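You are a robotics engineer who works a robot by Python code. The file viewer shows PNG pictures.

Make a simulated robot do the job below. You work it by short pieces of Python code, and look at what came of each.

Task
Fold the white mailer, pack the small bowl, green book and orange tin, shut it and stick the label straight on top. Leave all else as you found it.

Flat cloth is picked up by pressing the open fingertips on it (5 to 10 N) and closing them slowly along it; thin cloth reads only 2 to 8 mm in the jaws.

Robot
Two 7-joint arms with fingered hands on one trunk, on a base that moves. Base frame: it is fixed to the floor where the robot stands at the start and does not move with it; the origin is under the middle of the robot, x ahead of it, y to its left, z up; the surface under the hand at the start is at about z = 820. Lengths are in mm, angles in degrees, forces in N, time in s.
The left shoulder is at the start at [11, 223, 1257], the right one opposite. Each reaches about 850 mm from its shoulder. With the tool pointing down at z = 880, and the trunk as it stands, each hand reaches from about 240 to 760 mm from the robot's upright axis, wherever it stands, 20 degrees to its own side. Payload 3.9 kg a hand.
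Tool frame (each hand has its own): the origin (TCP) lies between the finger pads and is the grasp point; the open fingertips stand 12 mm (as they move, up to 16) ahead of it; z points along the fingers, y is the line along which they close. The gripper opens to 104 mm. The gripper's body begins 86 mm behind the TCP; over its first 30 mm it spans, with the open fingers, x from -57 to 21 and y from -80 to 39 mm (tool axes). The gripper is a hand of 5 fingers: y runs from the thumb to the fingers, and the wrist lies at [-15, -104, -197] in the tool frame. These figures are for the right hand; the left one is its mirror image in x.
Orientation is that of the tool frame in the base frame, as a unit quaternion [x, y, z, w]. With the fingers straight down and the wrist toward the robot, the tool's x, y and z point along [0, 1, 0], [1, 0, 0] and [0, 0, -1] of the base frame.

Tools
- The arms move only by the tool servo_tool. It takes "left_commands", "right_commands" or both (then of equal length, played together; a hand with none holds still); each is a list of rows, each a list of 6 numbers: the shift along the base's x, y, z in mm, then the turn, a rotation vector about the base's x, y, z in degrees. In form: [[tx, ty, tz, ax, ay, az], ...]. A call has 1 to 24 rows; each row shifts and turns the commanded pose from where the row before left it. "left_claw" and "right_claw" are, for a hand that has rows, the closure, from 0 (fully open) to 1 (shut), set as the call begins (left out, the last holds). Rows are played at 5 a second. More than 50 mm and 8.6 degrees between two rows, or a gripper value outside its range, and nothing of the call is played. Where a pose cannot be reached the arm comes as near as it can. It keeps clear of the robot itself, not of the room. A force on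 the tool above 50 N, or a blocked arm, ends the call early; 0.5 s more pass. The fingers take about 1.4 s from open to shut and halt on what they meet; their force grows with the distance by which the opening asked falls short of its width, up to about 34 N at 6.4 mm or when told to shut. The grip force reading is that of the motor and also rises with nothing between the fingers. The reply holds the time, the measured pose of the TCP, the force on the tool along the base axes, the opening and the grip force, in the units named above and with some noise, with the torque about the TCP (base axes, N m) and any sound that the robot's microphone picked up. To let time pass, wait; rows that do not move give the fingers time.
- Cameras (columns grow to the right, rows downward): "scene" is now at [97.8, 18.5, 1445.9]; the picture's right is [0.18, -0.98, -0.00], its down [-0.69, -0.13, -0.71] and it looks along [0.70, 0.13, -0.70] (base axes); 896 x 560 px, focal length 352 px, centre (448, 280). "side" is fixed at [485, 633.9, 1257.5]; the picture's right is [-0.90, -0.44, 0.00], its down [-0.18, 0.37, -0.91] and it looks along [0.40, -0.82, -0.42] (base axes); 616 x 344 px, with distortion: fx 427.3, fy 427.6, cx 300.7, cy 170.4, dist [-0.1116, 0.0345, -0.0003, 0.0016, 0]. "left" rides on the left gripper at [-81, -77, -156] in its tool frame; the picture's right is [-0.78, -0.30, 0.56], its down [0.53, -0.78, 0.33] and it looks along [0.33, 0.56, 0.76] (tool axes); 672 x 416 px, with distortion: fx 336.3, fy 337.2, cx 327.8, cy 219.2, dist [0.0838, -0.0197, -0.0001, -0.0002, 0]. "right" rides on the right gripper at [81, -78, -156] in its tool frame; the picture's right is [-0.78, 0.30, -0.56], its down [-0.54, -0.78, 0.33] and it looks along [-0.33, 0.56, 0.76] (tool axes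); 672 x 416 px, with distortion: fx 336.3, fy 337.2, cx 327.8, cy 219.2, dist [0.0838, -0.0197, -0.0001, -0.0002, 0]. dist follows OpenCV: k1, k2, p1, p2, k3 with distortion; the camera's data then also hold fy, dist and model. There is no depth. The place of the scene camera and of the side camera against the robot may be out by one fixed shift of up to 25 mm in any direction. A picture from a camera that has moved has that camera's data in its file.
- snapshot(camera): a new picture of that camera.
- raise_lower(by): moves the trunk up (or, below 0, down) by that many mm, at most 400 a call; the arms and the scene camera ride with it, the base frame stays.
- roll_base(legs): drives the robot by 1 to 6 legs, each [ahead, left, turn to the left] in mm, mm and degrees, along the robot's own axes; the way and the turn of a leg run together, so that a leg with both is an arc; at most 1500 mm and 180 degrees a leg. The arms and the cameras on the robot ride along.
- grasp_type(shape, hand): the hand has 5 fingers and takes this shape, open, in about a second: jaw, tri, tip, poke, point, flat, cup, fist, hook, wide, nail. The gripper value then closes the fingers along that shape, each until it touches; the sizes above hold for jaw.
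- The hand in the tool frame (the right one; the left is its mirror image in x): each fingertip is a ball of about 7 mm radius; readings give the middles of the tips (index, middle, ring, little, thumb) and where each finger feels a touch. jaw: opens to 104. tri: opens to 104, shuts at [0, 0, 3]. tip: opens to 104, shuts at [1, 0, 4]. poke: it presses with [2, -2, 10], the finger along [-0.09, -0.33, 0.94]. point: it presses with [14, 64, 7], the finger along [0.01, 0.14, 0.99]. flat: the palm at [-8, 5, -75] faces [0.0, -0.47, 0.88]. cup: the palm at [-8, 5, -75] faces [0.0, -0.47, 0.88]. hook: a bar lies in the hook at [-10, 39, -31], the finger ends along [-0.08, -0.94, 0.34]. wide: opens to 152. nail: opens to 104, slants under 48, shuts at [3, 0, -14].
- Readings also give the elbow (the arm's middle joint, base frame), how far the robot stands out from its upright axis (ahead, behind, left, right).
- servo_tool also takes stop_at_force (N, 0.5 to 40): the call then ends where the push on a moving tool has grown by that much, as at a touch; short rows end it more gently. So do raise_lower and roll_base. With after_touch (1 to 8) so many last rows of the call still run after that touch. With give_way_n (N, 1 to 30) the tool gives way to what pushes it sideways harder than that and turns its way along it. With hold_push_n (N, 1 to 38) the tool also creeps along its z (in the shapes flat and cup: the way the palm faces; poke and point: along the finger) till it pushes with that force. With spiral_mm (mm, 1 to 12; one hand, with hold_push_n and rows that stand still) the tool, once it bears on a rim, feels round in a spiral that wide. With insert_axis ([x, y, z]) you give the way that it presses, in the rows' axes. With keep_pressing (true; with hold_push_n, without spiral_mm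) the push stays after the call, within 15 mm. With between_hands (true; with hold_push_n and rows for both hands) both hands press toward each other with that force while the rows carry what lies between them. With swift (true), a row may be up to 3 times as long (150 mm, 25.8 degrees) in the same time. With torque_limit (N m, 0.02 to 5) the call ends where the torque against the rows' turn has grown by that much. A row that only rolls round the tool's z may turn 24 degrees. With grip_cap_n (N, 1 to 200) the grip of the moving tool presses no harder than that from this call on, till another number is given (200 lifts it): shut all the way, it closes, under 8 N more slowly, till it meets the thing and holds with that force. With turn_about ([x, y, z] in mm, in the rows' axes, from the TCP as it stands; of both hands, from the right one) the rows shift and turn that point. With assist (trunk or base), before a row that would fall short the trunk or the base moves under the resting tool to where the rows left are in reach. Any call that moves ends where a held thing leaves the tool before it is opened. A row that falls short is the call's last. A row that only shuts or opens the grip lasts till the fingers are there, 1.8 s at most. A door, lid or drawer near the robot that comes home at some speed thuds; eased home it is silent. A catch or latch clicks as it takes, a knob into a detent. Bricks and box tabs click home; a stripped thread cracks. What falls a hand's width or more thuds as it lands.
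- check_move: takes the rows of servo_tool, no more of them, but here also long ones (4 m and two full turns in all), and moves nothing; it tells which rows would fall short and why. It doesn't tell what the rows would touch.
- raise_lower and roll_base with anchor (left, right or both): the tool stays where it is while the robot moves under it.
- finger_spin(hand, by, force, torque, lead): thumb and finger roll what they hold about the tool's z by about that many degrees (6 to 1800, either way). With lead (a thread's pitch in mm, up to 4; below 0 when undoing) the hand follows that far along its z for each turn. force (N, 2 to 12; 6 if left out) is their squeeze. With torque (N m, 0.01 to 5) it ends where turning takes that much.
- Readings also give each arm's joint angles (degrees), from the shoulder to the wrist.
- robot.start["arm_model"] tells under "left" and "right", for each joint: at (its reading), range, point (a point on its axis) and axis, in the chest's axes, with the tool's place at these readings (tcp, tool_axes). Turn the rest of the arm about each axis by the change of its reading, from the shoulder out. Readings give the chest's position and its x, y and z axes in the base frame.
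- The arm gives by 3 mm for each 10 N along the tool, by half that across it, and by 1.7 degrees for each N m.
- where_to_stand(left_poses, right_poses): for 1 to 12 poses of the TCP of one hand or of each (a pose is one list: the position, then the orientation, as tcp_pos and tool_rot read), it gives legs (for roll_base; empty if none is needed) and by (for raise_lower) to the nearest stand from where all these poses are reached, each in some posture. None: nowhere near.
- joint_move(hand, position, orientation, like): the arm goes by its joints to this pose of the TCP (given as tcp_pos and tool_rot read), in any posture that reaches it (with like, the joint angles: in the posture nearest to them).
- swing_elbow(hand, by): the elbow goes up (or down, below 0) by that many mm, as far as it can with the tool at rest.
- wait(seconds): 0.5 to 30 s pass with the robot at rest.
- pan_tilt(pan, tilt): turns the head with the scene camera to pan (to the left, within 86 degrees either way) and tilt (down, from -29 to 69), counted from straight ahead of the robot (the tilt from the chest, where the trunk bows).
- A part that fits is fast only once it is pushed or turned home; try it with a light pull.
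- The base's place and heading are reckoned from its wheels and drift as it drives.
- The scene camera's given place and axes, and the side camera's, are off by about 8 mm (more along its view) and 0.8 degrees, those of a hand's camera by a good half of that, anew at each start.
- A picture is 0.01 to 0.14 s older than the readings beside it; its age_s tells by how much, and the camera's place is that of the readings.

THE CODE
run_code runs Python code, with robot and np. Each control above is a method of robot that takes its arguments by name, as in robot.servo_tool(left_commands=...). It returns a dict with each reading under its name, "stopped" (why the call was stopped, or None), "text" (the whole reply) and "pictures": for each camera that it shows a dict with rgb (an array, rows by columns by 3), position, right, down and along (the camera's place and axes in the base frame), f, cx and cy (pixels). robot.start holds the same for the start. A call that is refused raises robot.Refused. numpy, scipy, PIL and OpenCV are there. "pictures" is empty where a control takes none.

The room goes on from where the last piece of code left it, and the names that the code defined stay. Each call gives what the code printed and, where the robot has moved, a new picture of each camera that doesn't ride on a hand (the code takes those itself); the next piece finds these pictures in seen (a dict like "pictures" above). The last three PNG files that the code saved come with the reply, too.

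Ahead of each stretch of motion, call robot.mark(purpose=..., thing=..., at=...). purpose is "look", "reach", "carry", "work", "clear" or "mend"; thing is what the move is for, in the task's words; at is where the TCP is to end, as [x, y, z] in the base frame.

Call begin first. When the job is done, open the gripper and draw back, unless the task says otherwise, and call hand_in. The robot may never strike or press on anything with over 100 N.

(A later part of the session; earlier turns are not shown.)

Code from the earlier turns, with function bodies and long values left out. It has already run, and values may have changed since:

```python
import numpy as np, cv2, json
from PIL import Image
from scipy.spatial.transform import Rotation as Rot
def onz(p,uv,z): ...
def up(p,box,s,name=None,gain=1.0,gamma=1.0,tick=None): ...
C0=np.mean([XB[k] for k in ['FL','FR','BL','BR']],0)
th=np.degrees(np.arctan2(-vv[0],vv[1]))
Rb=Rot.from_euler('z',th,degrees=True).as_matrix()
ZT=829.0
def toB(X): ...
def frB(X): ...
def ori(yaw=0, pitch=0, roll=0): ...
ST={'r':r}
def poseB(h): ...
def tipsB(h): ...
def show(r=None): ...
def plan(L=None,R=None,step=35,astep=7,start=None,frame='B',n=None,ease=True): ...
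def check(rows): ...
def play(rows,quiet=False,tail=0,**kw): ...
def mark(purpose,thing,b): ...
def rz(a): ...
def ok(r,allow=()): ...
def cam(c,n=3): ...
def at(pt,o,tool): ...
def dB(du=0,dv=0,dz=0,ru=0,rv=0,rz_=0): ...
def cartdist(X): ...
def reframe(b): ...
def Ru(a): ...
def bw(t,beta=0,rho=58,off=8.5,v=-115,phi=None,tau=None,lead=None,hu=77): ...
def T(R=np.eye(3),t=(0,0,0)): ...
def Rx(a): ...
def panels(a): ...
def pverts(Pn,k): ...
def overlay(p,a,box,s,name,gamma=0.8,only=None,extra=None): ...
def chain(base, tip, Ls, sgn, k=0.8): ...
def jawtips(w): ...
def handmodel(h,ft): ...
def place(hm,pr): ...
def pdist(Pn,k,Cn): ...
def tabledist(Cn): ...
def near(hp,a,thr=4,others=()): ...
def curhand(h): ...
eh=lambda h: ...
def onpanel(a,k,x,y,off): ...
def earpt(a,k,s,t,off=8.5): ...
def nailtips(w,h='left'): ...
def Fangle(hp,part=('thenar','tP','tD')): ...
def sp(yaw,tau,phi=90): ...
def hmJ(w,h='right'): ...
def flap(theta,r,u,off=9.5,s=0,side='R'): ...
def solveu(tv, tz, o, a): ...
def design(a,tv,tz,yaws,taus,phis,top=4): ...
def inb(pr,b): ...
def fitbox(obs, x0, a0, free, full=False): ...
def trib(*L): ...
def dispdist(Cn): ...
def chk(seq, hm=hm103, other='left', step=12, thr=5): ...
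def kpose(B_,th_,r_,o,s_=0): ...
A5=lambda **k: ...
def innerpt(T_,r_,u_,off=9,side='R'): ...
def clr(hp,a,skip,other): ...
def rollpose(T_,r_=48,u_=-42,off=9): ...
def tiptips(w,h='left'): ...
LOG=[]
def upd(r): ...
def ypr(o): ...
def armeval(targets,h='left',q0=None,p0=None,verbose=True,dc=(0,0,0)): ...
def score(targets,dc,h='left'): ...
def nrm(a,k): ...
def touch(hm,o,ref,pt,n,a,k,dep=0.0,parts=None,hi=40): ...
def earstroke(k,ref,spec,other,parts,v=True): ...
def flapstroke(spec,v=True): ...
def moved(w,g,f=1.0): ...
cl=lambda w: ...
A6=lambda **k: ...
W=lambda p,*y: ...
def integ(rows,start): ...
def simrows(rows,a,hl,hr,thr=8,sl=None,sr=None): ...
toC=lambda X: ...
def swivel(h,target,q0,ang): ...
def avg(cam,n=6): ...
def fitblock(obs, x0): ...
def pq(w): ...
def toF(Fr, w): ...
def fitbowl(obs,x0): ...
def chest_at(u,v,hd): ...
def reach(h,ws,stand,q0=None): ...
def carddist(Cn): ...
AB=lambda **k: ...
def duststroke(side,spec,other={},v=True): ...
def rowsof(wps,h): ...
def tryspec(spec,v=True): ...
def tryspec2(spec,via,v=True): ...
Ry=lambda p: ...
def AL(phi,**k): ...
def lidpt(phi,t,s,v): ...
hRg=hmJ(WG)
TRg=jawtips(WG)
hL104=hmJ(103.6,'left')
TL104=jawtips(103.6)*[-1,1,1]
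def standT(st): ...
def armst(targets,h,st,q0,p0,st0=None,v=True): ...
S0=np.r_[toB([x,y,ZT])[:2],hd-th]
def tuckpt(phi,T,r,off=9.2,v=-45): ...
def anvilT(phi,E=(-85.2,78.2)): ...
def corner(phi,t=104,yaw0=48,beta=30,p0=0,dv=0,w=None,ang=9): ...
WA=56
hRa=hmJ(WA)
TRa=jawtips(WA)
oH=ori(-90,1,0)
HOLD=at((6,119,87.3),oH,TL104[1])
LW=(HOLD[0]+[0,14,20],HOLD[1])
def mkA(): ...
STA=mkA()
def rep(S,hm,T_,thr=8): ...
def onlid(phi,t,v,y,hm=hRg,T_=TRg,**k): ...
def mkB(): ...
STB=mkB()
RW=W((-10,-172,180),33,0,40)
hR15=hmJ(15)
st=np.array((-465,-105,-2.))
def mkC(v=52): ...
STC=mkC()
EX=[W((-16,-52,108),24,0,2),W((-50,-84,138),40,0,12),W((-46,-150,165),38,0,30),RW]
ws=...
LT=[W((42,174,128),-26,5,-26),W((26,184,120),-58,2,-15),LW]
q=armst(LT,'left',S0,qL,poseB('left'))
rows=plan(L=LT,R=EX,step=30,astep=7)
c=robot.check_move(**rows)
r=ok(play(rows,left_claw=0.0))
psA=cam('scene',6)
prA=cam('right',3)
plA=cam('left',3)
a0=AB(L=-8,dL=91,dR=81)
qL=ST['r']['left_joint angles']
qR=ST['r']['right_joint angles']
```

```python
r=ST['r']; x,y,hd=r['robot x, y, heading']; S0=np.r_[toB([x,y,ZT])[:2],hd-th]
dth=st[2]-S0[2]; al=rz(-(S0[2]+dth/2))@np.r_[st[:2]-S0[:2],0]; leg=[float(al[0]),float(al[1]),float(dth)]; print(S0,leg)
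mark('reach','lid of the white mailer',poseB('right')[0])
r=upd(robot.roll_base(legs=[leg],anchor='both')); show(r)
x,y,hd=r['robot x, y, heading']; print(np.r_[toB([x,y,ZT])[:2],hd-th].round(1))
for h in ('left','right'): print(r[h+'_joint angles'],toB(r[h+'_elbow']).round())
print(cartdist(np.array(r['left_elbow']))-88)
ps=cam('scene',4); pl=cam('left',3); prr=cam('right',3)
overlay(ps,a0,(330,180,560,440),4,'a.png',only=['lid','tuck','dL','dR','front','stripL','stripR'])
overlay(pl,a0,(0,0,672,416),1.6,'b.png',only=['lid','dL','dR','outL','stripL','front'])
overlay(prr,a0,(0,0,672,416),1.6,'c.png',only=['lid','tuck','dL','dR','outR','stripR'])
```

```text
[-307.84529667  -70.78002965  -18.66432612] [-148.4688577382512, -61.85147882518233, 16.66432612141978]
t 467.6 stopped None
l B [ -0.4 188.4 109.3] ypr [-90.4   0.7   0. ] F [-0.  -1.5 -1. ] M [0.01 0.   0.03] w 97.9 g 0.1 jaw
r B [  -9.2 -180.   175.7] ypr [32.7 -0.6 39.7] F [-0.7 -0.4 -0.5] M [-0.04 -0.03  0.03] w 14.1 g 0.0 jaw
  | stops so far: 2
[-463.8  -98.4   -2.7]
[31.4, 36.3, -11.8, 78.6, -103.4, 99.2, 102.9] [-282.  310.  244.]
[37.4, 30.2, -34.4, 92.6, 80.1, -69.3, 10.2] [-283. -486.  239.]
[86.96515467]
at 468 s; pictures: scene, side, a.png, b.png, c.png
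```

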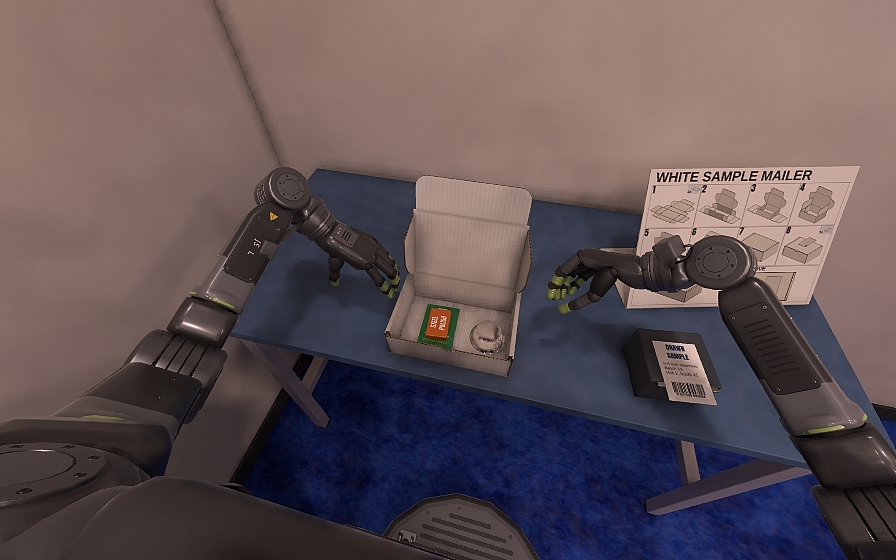

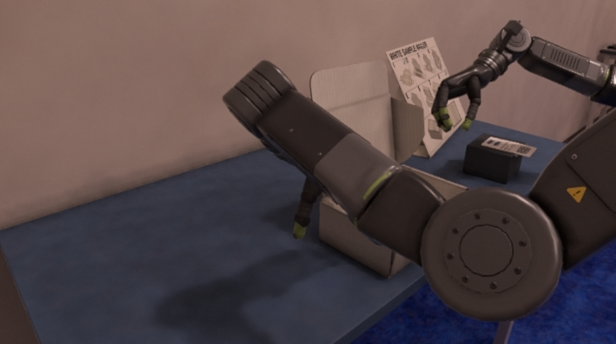

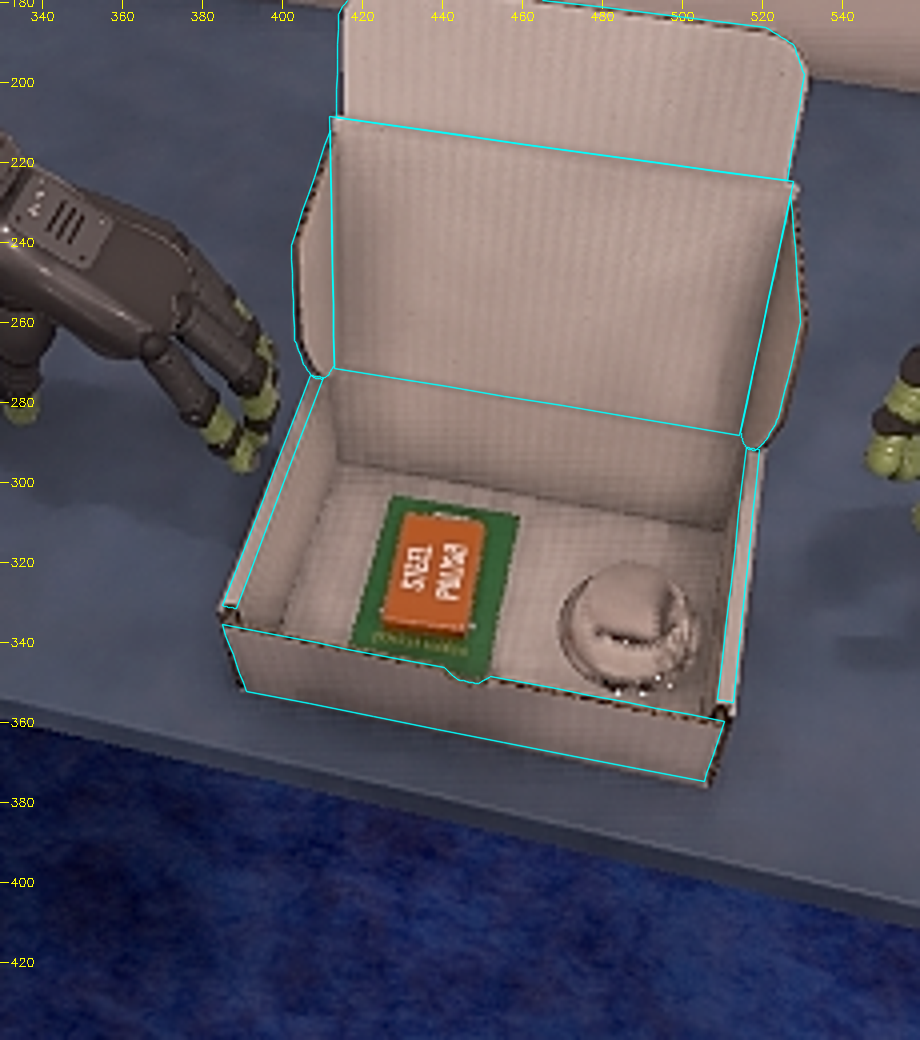

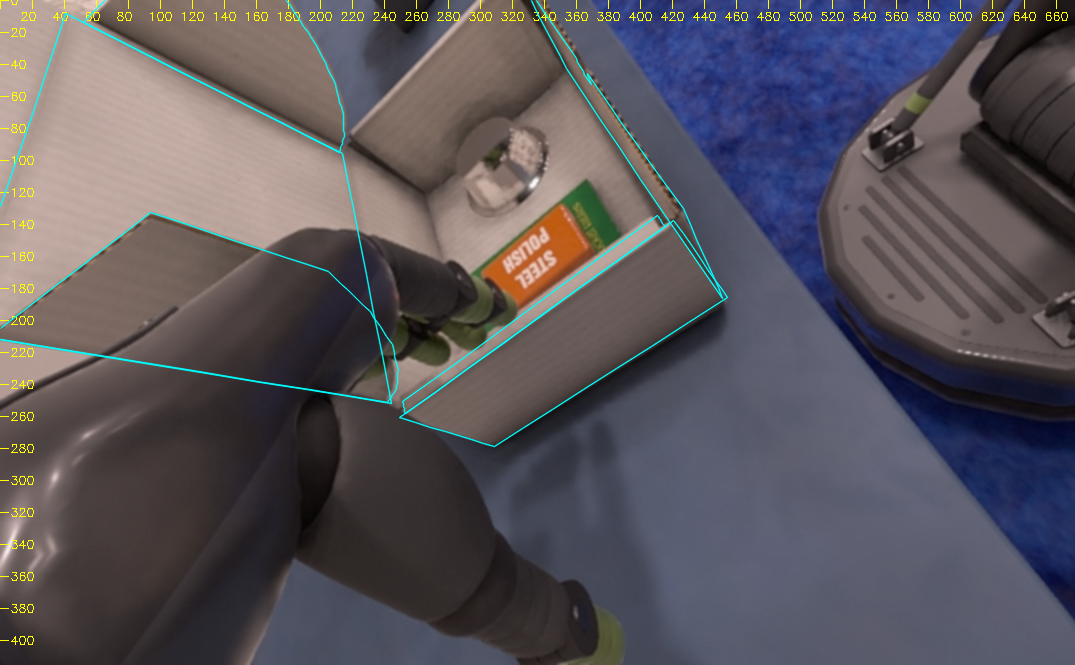

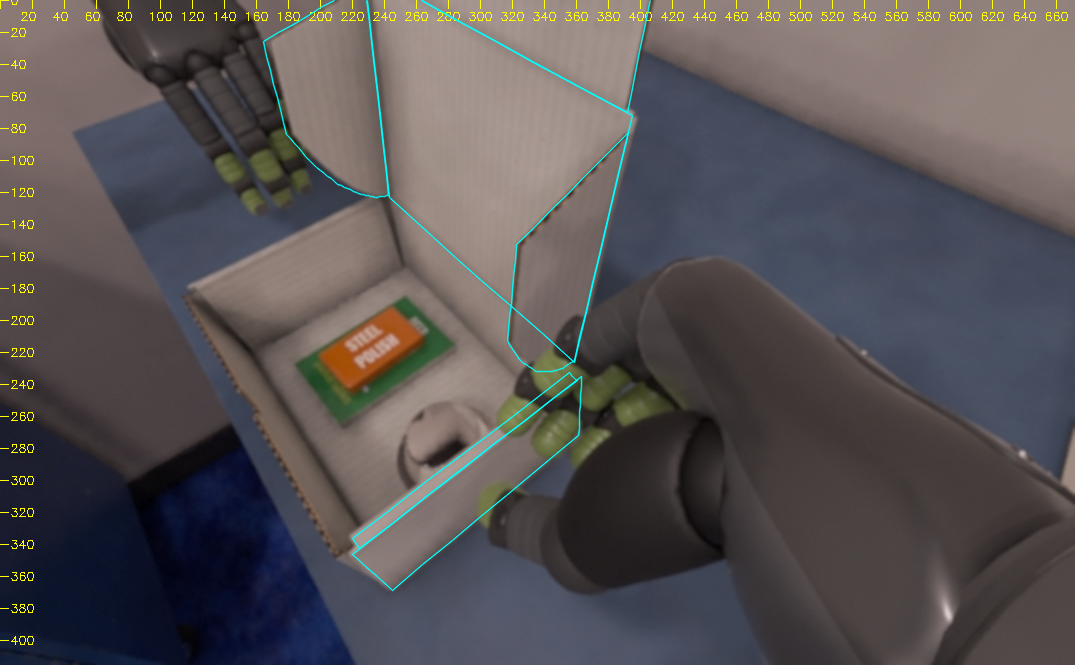

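```python
reframe((2.9,-3.6,-0.72)); F6=(C0[0],C0[1],ZT,th); show()
im1=up(pl,(230,110,470,290),4.5,gamma=0.7,tick=20); im2=overlay(pl,a0,(230,110,470,290),4.5,None,gamma=0.7,only=['outL','stripL','dL'])
Image.fromarray(im1).save('a.png'); Image.fromarray(im2).save('b.png')
im3=overlay(ps,a0,(375,240,435,360),8,None,gamma=0.7,only=['stripL','dL']); im4=overlay(prr,a0,(100,90,280,210),8,None,gamma=0.7,only=['stripL','dL'])
Image.fromarray(np.hstack([im3,im4])).save('c.png')
```

```text
t 467.6 stopped None
l B [ -5.7 192.  109.3] ypr [-89.7   0.7   0. ] F [ 0.  -1.5 -1. ] M [0.01 0.   0.03] w 97.9 g 0.1 jaw
r B [  -9.9 -176.5  175.7] ypr [33.4 -0.6 39.7] F [-0.7 -0.5 -0.5] M [-0.04 -0.03  0.03] w 14.1 g 0.0 jaw
  | stops so far: 2
at 468 s; pictures: a.png, b.png, c.png
```

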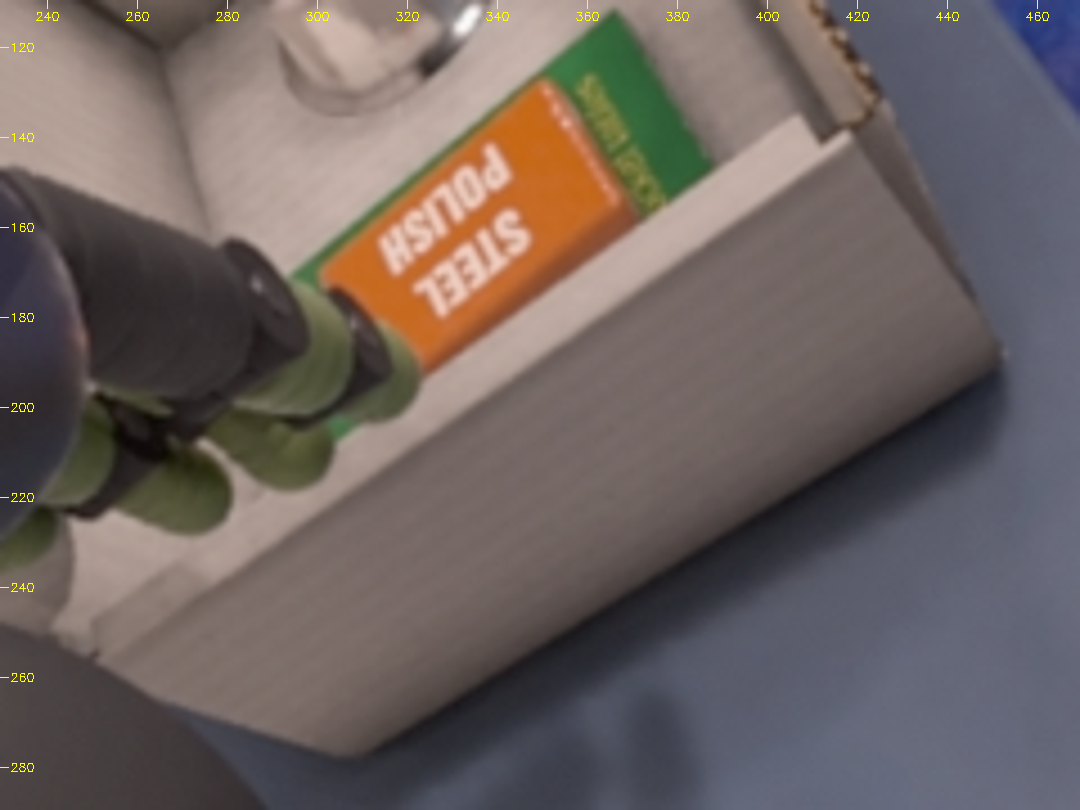

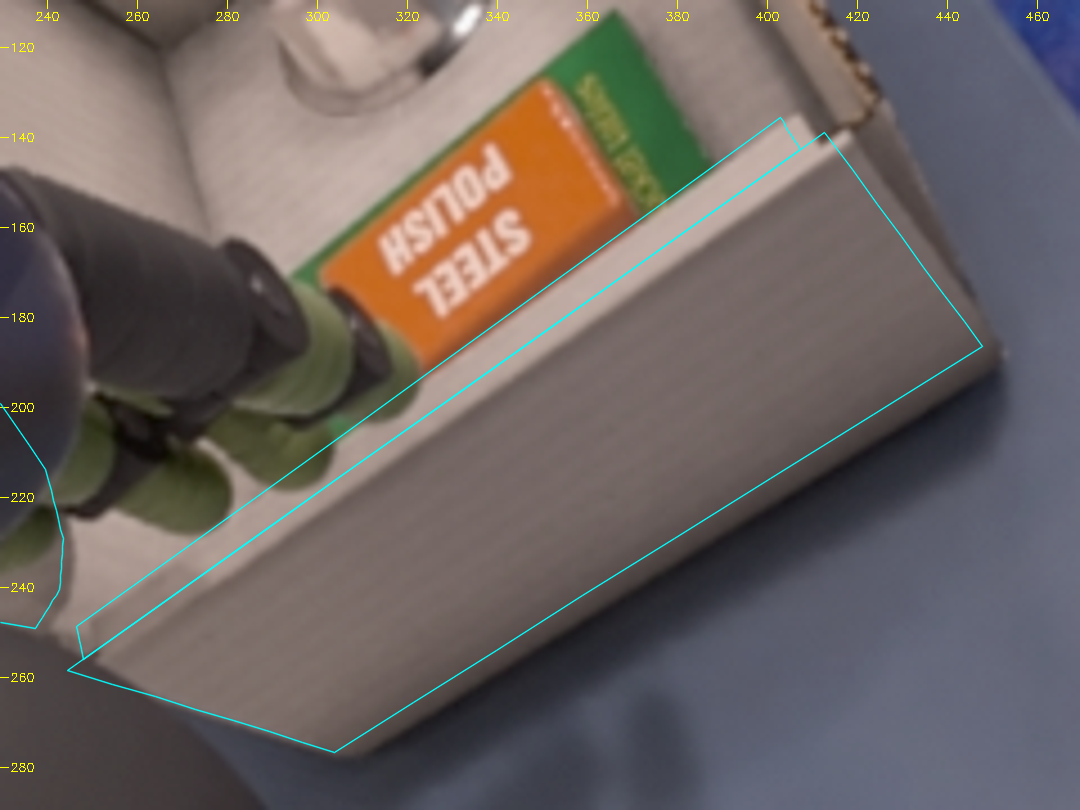

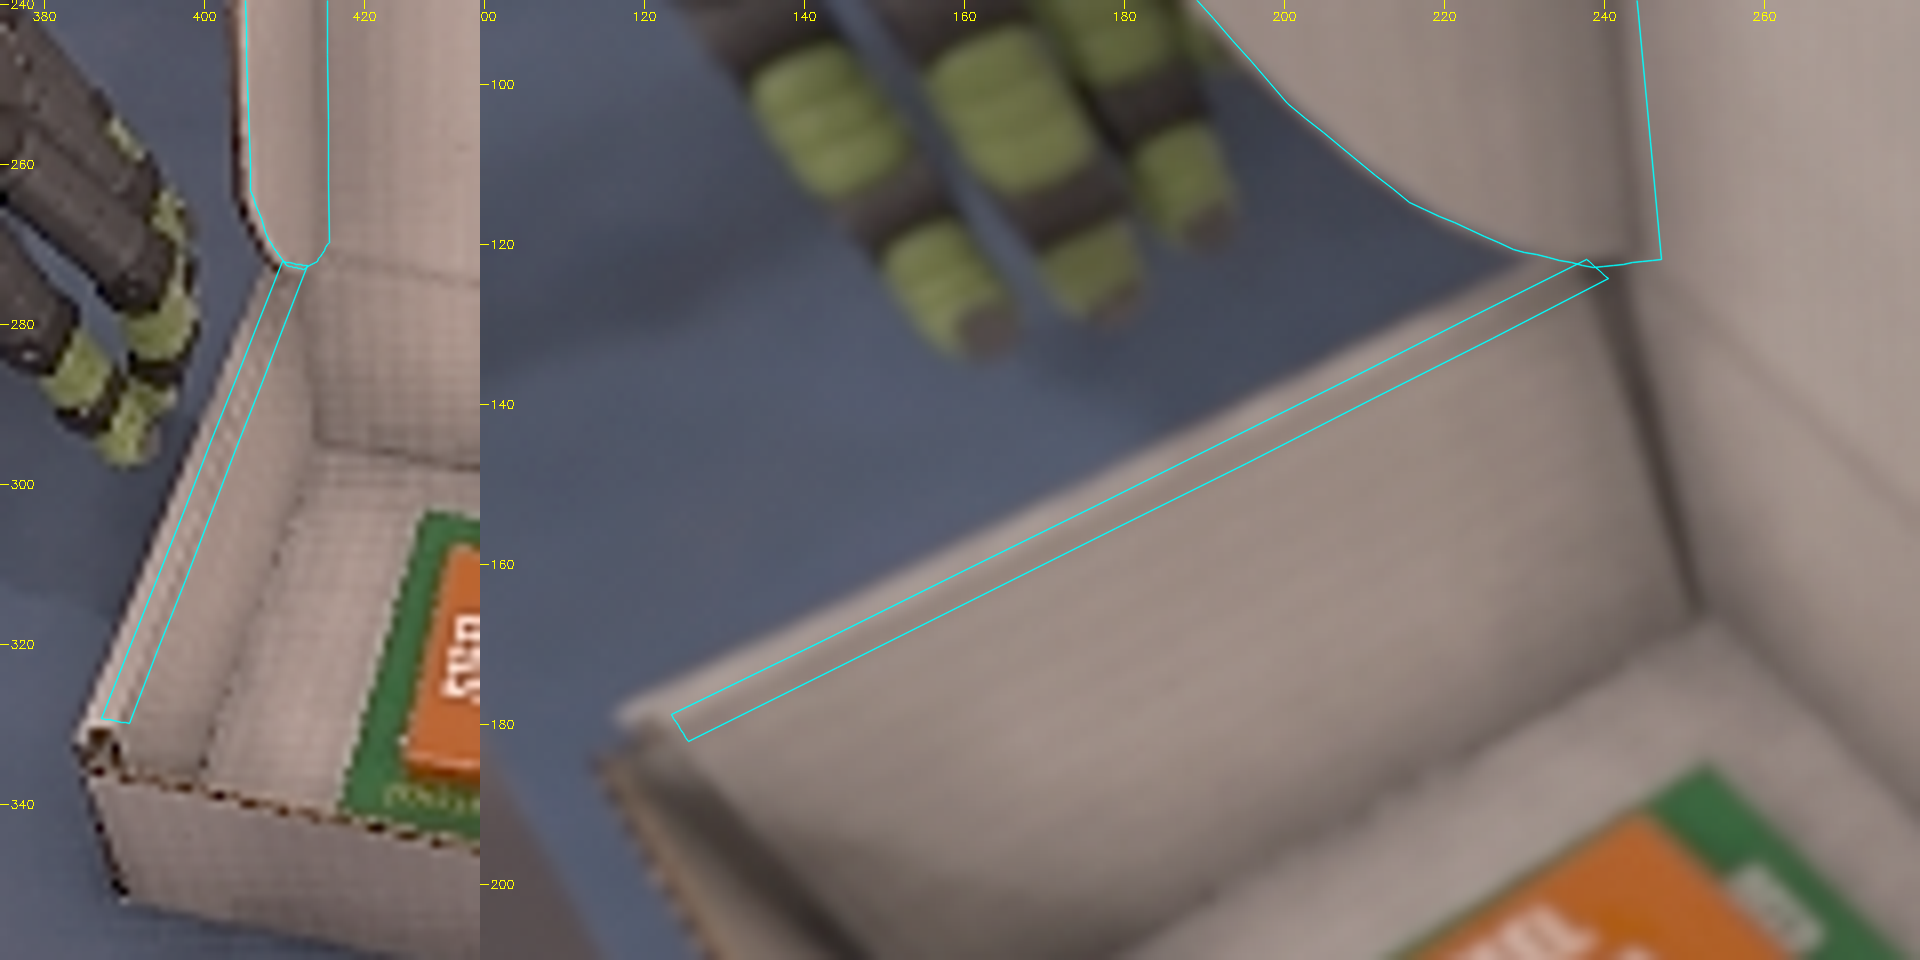

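```python
def px(box,s,L): return [(x/s+box[0]-.5,y/s+box[1]-.5) for x,y in L]
for z in (80,81.5):
    print(z,'L inner',toB(onz(pl,px((230,110),4.5,[(800,115),(425,373),(200,560)]),ZT+z)).round(1).tolist(),'outer',toB(onz(pl,px((230,110),4.5,[(851,143),(430,432),(97,657)]),ZT+z)).round(1).tolist())
    print('  S outer',toB(onz(ps,px((375,240),8,[(78,735),(278,268)]),ZT+z)).round(1).tolist(),'R outer',toB(onz(prr,px((100,90),8,[(618-480,708),(1520-480,258)]),ZT+z)).round(1).tolist())
print('bottom',toB(onz(pl,px((230,110),4.5,[(1002,352),(345,757)]),ZT)).round(1).tolist())
im=overlay(prr,a0,(200,60,420,390),3.2,'a.png',gamma=0.7,only=['stripR','dR','lid','outR'])
```

```text
80 L inner [[-77.0, 116.5, 80.0], [-7.5, 114.2, 80.0], [44.3, 118.7, 80.0]] outer [[-80.6, 126.1, 80.0], [-4.7, 124.8, 80.0], [70.5, 123.1, 80.0]]
  S outer [[-80.7, 124.4, 80.0], [71.2, 121.0, 80.0]] R outer [[-79.6, 125.8, 80.0], [66.1, 127.1, 80.0]]
81.5 L inner [[-77.0, 117.7, 81.5], [-8.2, 115.5, 81.5], [43.2, 120.0, 81.5]] outer [[-80.6, 127.3, 81.5], [-5.4, 126.0, 81.5], [69.2, 124.3, 81.5]]
  S outer [[-81.6, 123.8, 81.5], [69.9, 120.5, 81.5]] R outer [[-79.4, 123.7, 81.5], [65.5, 125.1, 81.5]]
bottom [[-80.7, 122.0, 0.0], [77.0, 121.3, 0.0]]
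at 468 s; pictures: a.png
```

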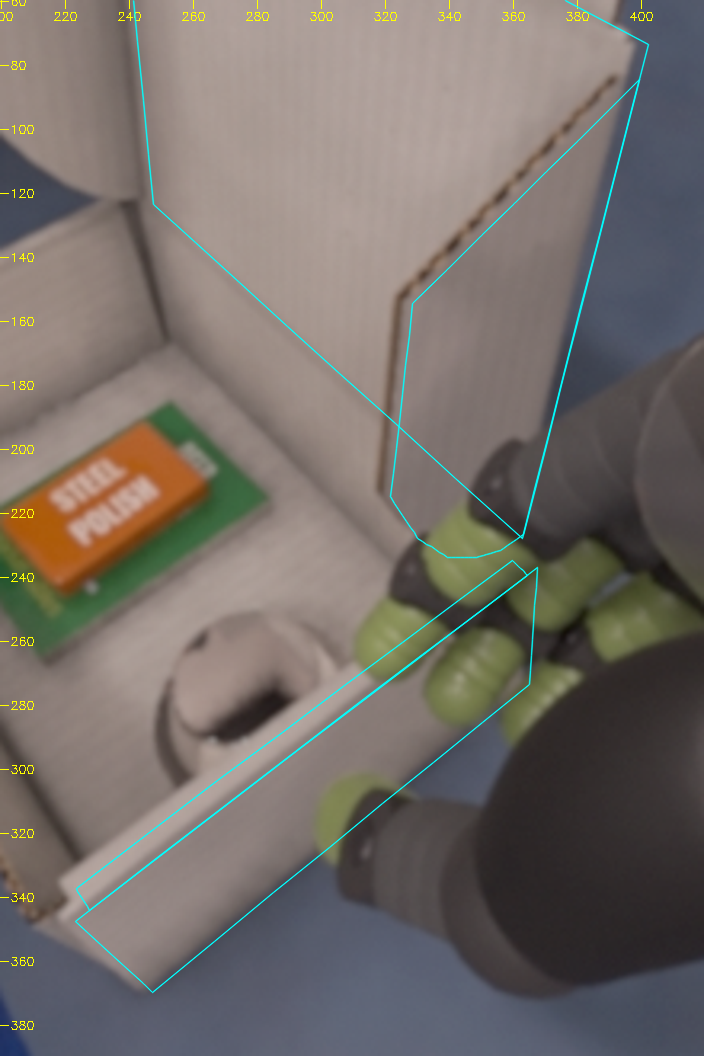

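```python
reframe((-2,1.5,0.2)); F6=(C0[0],C0[1],ZT,th)
HOLD=at((6,120.3,87.3),oH,TL104[1]); hpL=place(hL104,HOLD)
STA=mkA(); w0=STA[0][1]
AP=[W((40,-170,184),31,0,44),(w0[0]+[6,-62,0],w0[1]),(w0[0]+[8,-42,0],w0[1]),(w0[0]+[7,-22,0],w0[1])]
chk([(a0,poseB('right'))]+[(a0,w) for w in AP],hm=hRa,other=None,thr=9)
print('card',min((carddist(place(hRa,w)[0])-hRa[1]).min() for w in AP))
LA=[(HOLD[0]+[0,2,12],HOLD[1]),(HOLD[0]+[0,0,4],HOLD[1])]
rows=plan(L=LA,R=AP,step=24,astep=7); print(len(rows['left_commands'])); check(rows)
allR=AP+[w for a,w in STA+STB+STC]
print(robot.check_move(**rowsof(allR,'right'))['text'][:400])
```

```text
[  97. -128.  194.] lid:{iD: 8} dR:{iD: 9} 
[  96. -118.  194.] lid:{iD: 8} dR:{tD: 8} 
card 114.74261084527893
8
CHECK: every row is in reach
left fingertips at the last pose, as now bent (base frame): [[654.0, 80.0, 915.0], [670.0, 75.0, 914.0], [686.0, 68.0, 917.0], [701.0, 66.0, 937.0], [699.0, 190.0, 915.0]]
right fingertips at the last pose, as now bent (base frame): [[691.0, -168.0, 1019.0], [693.0, -179.0, 1007.0], [696.0, -193.0, 997.0], [701.0, -211.0, 994.0], [660.0, -179.0, 1015.0]]
every row is in reach
right fingertips at the last pose, as now bent (base frame): [[624.0, 48.0, 956.0], [628.0, 32.0, 951.0], [632.0, 16.0, 950.0], [630.0, -2.0, 954.0], [599.0, 41.0, 936.0]]
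at 468 s; pictures: scene, side
```

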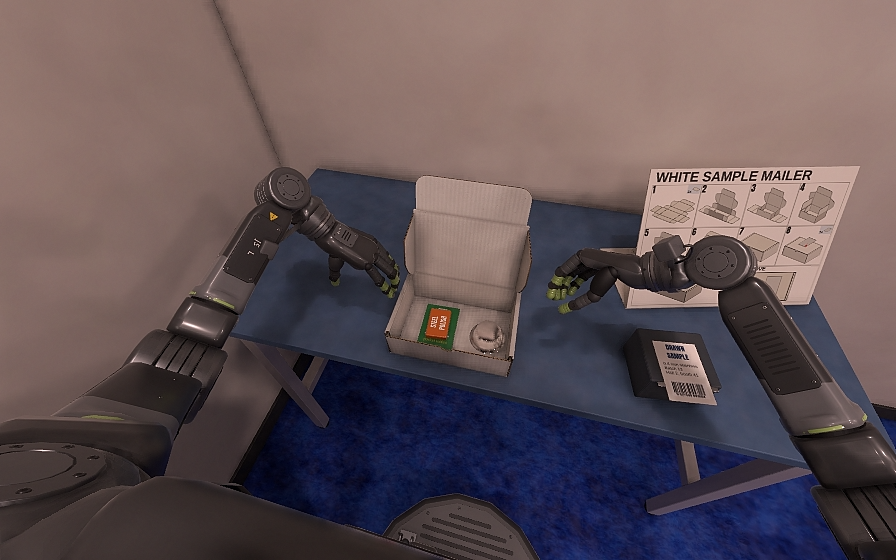

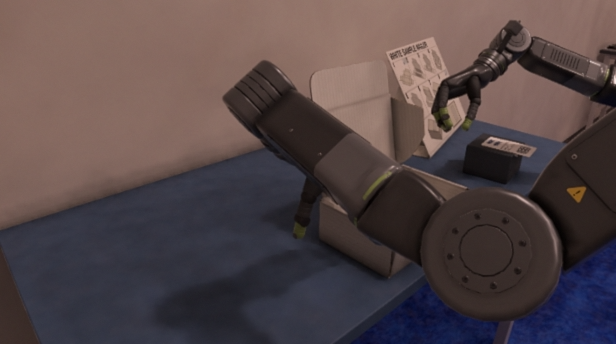

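```python
mark('reach','lid of the white mailer',AP[-1][0])
r=ok(play(rows,right_claw=cl(WA),left_claw=0.0,grip_cap_n=200))
print(tipsB('left').round(1)); print(tipsB('right').round(1))
ps=cam('scene',4); pl=cam('left',3); prr=cam('right',3)
overlay(ps,a0,(350,180,580,400),4.4,'a.png',only=['lid','dL','dR','stripL','stripR'])
overlay(pl,a0,(180,80,480,300),3.6,'b.png',only=['dL','outL','stripL'])
overlay(prr,a0,(0,0,672,416),1.6,'c.png',only=['lid','tuck','dR','outR','stripR'])
```

```text
t 470.4 stopped None
l B [ -6.5 179.4  97.2] ypr [-89.9   0.7   0. ] F [ 1.7 -0.  -0.6] M [ 0.01 -0.02  0.05] w 97.9 g 0.1 jaw
r B [  94.8 -116.6  197.6] ypr [30.1  0.2 47.8] F [ 0.6 -0.3 -0.5] M [-0.02  0.02 -0.02] w 55.7 g 0.1 jaw
  | left joints allow a turn about the tool's z of: [300.0, -80.0]
  | right joints allow a turn about the tool's z of: [100.0, -40.0]
  | stops so far: 2
[[-12.1 120.6  95.5]
 [  4.8 120.5  94.1]
 [ 21.4 119.2  96.3]
 [ 36.1 122.5 117.1]
 [ -6.7 238.2  95.2]]
[[ 121.4  -92.4  199.7]
 [ 127.5 -102.3  187. ]
 [ 133.9 -115.   177.4]
 [ 146.4 -129.6  175. ]
 [  62.4 -132.3  195.3]]
at 470 s; pictures: scene, side, a.png, b.png, c.png
```

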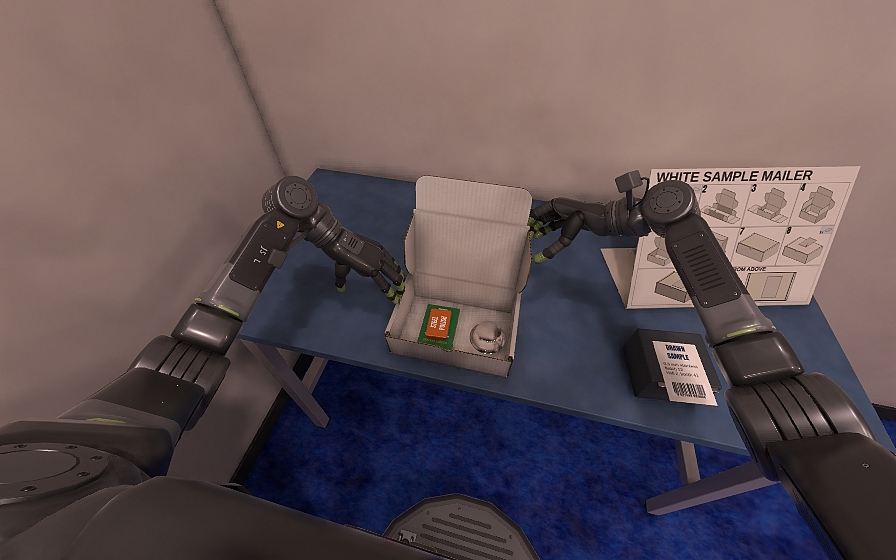

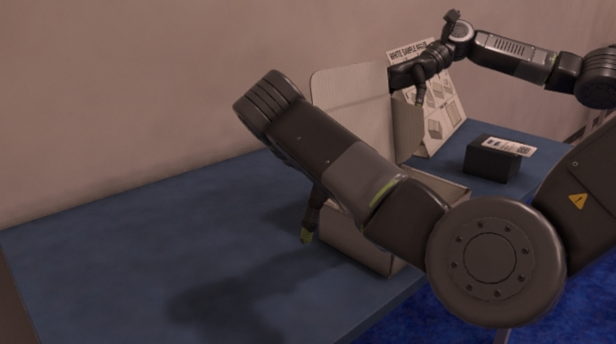

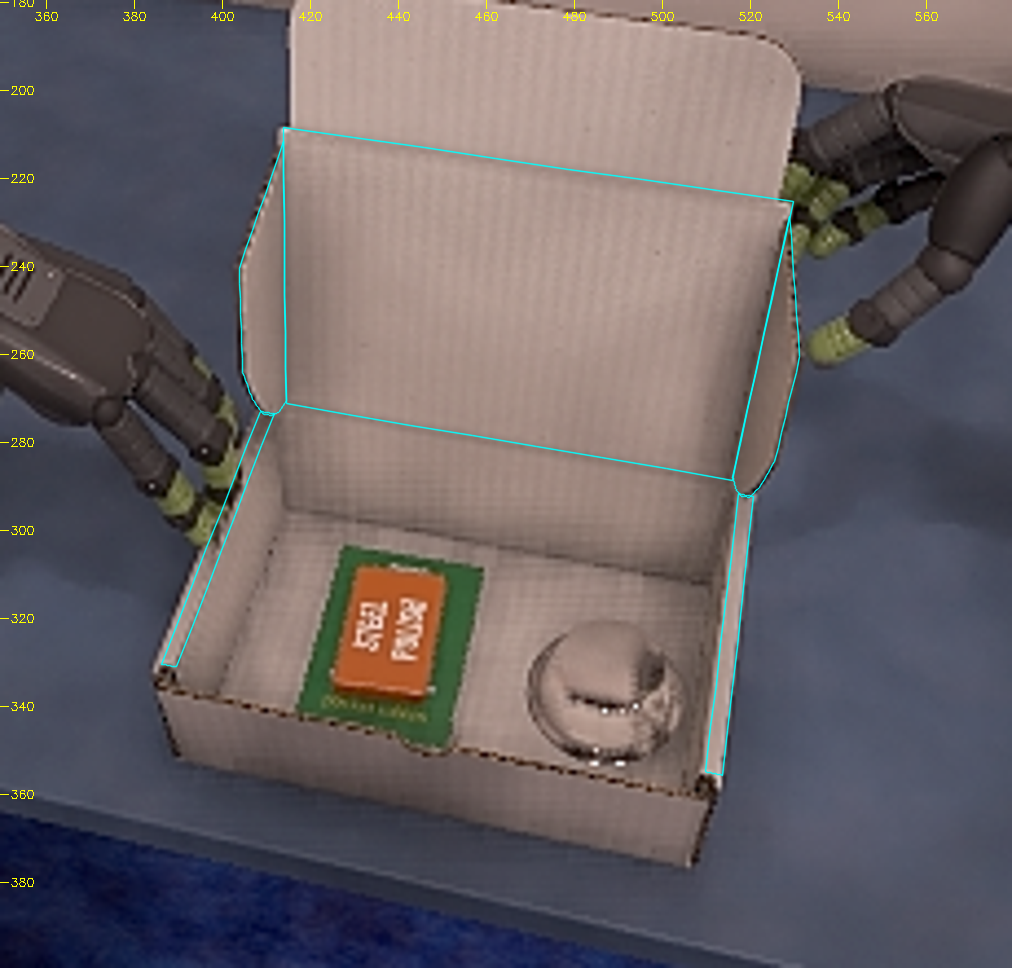

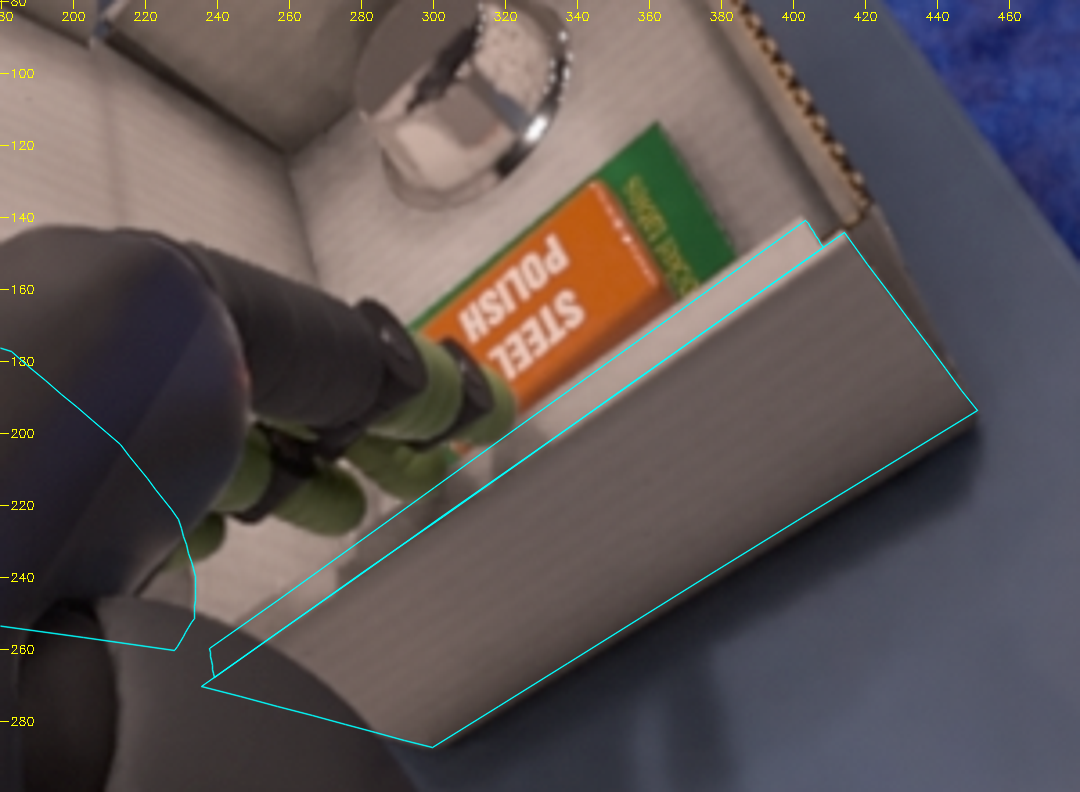

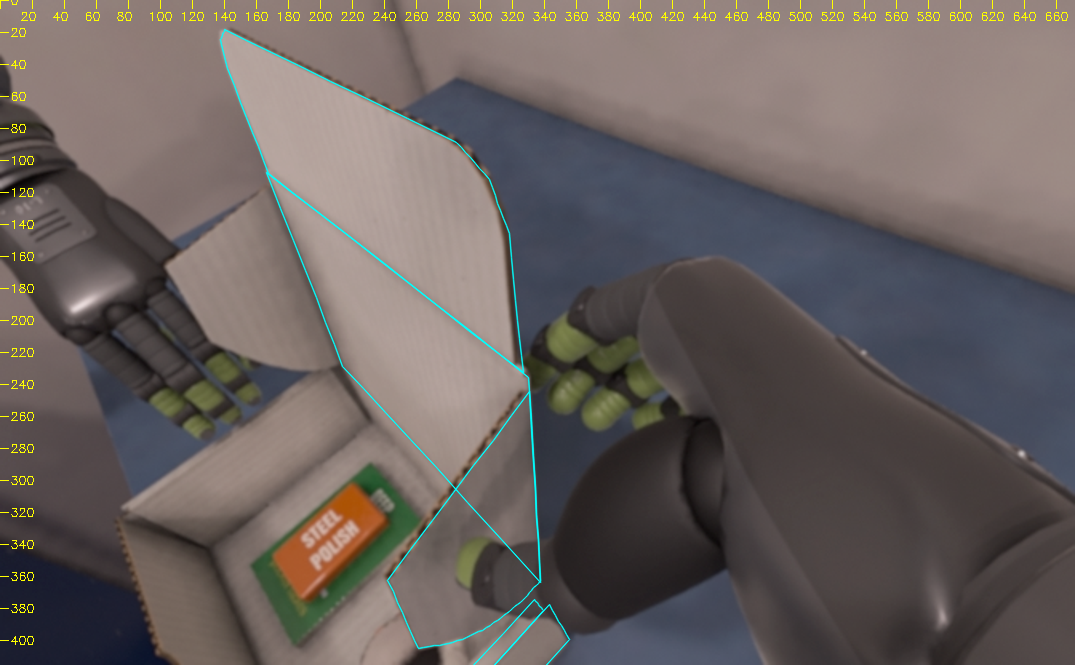

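```python
mark('work','white mailer',HOLD[0])
r=ok(play({'left_commands':[dB(0,-0.8,-3.5),dB(0,-0.3,-3),dB(0,0.4,-2),dB(0,0.5,-1),dB(),dB()]},hold_push_n=22,keep_pressing=True))
print(tipsB('left').round(1)); print(r['left_fingertips'])
ps=cam('scene',4); pl=cam('left',3); prr=cam('right',3)
overlay(ps,a0,(350,180,580,400),4.4,'a.png',only=['lid','dL','dR','stripL','stripR'])
overlay(pl,a0,(180,80,480,300),3.6,'b.png',only=['dL','outL','stripL'])
```

```text
>> SOUND 472.0 heard: click, click
t 472.0 stopped None
l B [ -5.4 176.2  84.7] ypr [-90.2   3.3   0.9] F [-2.7  3.  21.2] M [-1.25 -0.21 -0.07] w 94.8 g 0.0 jaw
r B [  94.2 -117.3  197.7] ypr [30.3  0.3 47.8] F [-1.4  0.   1.1] M [-0.    0.04  0.03] w 55.7 g 0.0 jaw
  | left_mean force: [-0.62, 3.22, 20.1]
  | left_still pressing with: 22
  | left_touch: [[-5.8, 58.9, 9.0], [10.8, 61.0, 9.0], -, -, -]
  | right_mean force: [0.14, -0.27, 0.36]
  | left joints allow a turn about the tool's z of: [300.0, -80.0]
  | heard: click, click
  | stops so far: 2
[[-12.  116.9  85.8]
 [  5.5 115.4  84.9]
 [ 22.2 115.9  87. ]
 [ 36.6 120.1 107.9]
 [ -5.4 234.8  80. ]]
[[-6.4, 59.2, 2.2], [11.0, 60.6, 3.5], [27.8, 60.2, 1.6], [42.5, 57.2, -19.2], [-0.1, -58.8, 1.3]]
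at 474 s; pictures: scene, side, a.png, b.png
```

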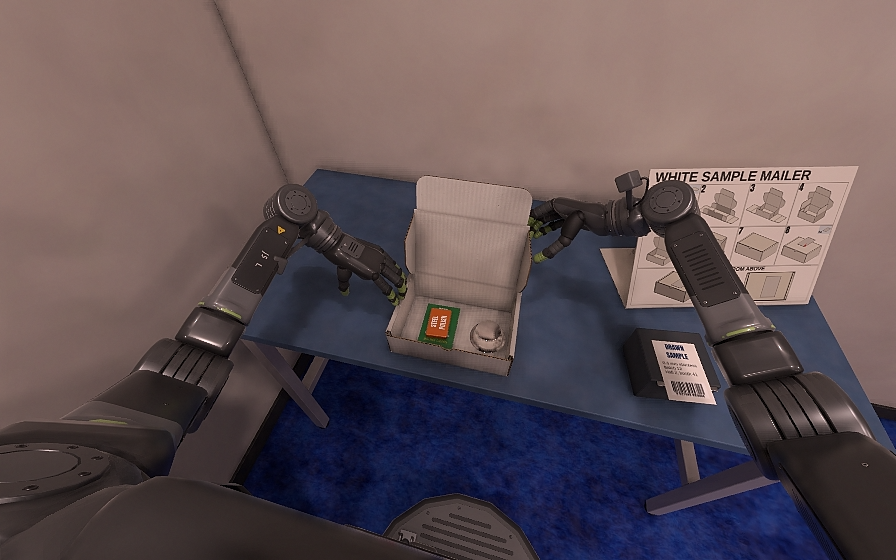

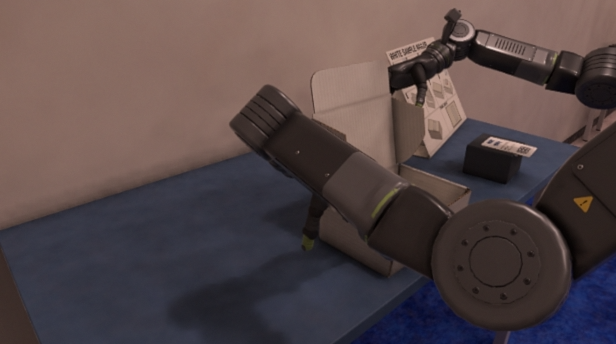

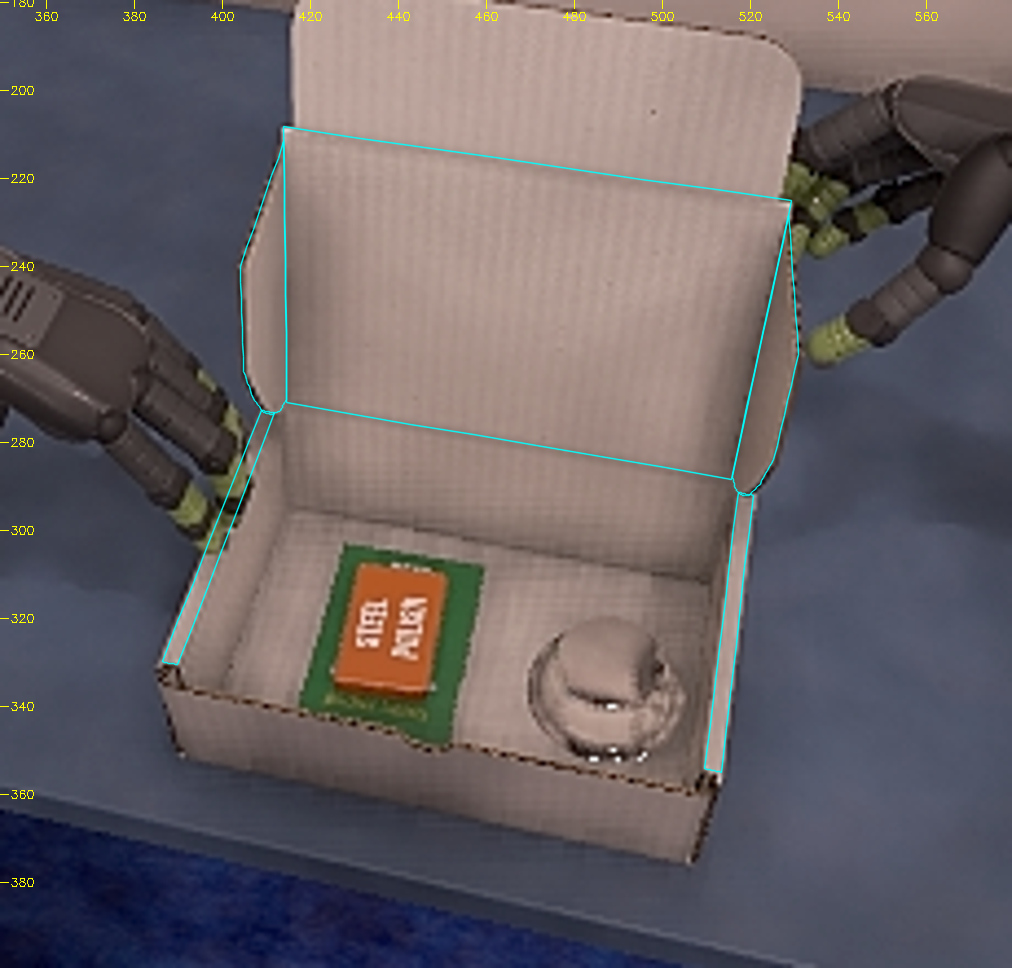

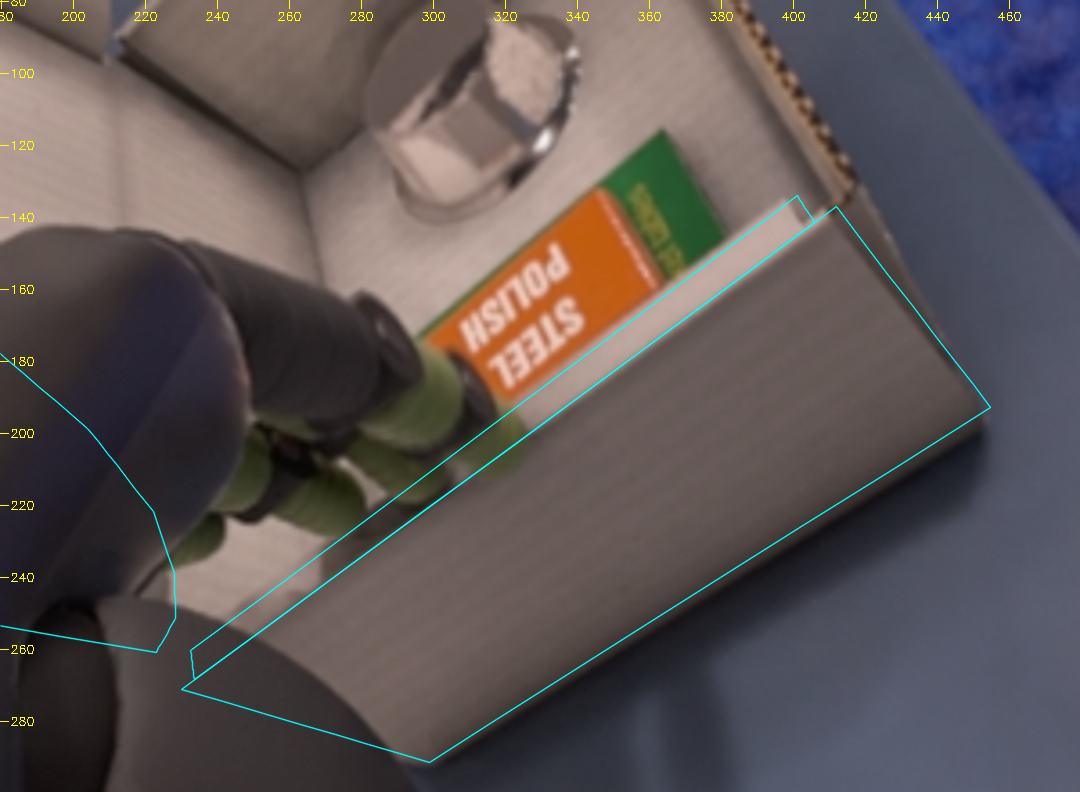

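```python
print(LOG)
oP=ori(82,0,0); PR=at((-12,-118.5,91),oP,TRa[1]); print(PR[0].round(),(TRa@oP.T+PR[0]).round(1).tolist())
WP=[(AP[-1][0]+[0,-40,-2],AP[-1][1]),W((45,-182,165),42,0,36),W((0,-176,120),70,0,10),(PR[0]+[0,-2,9],oP),PR]
chk([(a0,poseB('right'))]+[(a0,w) for w in WP],hm=hRa,other='left',thr=7)
rows=plan(R=WP,step=26,astep=7.5); print(len(rows['right_commands'])); check(rows)
im1=up(ps,(495,270,545,385),8,gamma=0.7,tick=10); im2=overlay(ps,a0,(495,270,545,385),8,None,gamma=0.7,only=['stripR']); im3=overlay(ps,a0,(375,240,435,355),8,None,gamma=0.7,only=['stripL'])
Image.fromarray(np.hstack([im1,im2,im3,up(ps,(375,240,435,355),8,gamma=0.7,tick=10)])).save('a.png')
```

```text
[(472.0, 'heard: click, click')]
[ -28. -152.   95.] [[-28.9, -116.7, 91.5], [-12.0, -118.5, 91.0], [4.4, -120.3, 95.0], [19.3, -122.6, 109.9], [-32.7, -187.0, 92.5]]
[  95. -127.  196.] lid:{iD: 5} dR:{iD: 7} 
[  95. -137.  195.] lid:{iD: 7} dR:{iD: 7} 
[  -7. -170.  116.] dR:{mP: 5, mM: 5, rP: 7, rM: 7} 
[ -14. -165.  112.] dR:{rP: -1, rM: -1, lP: 5, lM: 5, lD: 6} 
[ -21. -159.  108.] dR:{rP: 6, rM: 6, lP: -6, lM: -6, lD: 0} 
[ -28. -154.  104.] dR:{lP: 2, lM: 2} 
[ -28. -152.   95.] dR:{lP: 1, lM: 5} outR:{iD: 5, mD: 4} stripR:{iD: 4, mD: 4} inR:{iD: 5, mD: 5} 
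13
CHECK: every row is in reach
right fingertips at the last pose, as now bent (base frame): [[562.0, -136.0, 910.0], [577.0, -144.0, 911.0], [591.0, -151.0, 915.0], [606.0, -156.0, 927.0], [534.0, -202.0, 912.0]]
at 476 s; pictures: scene, side, a.png
```

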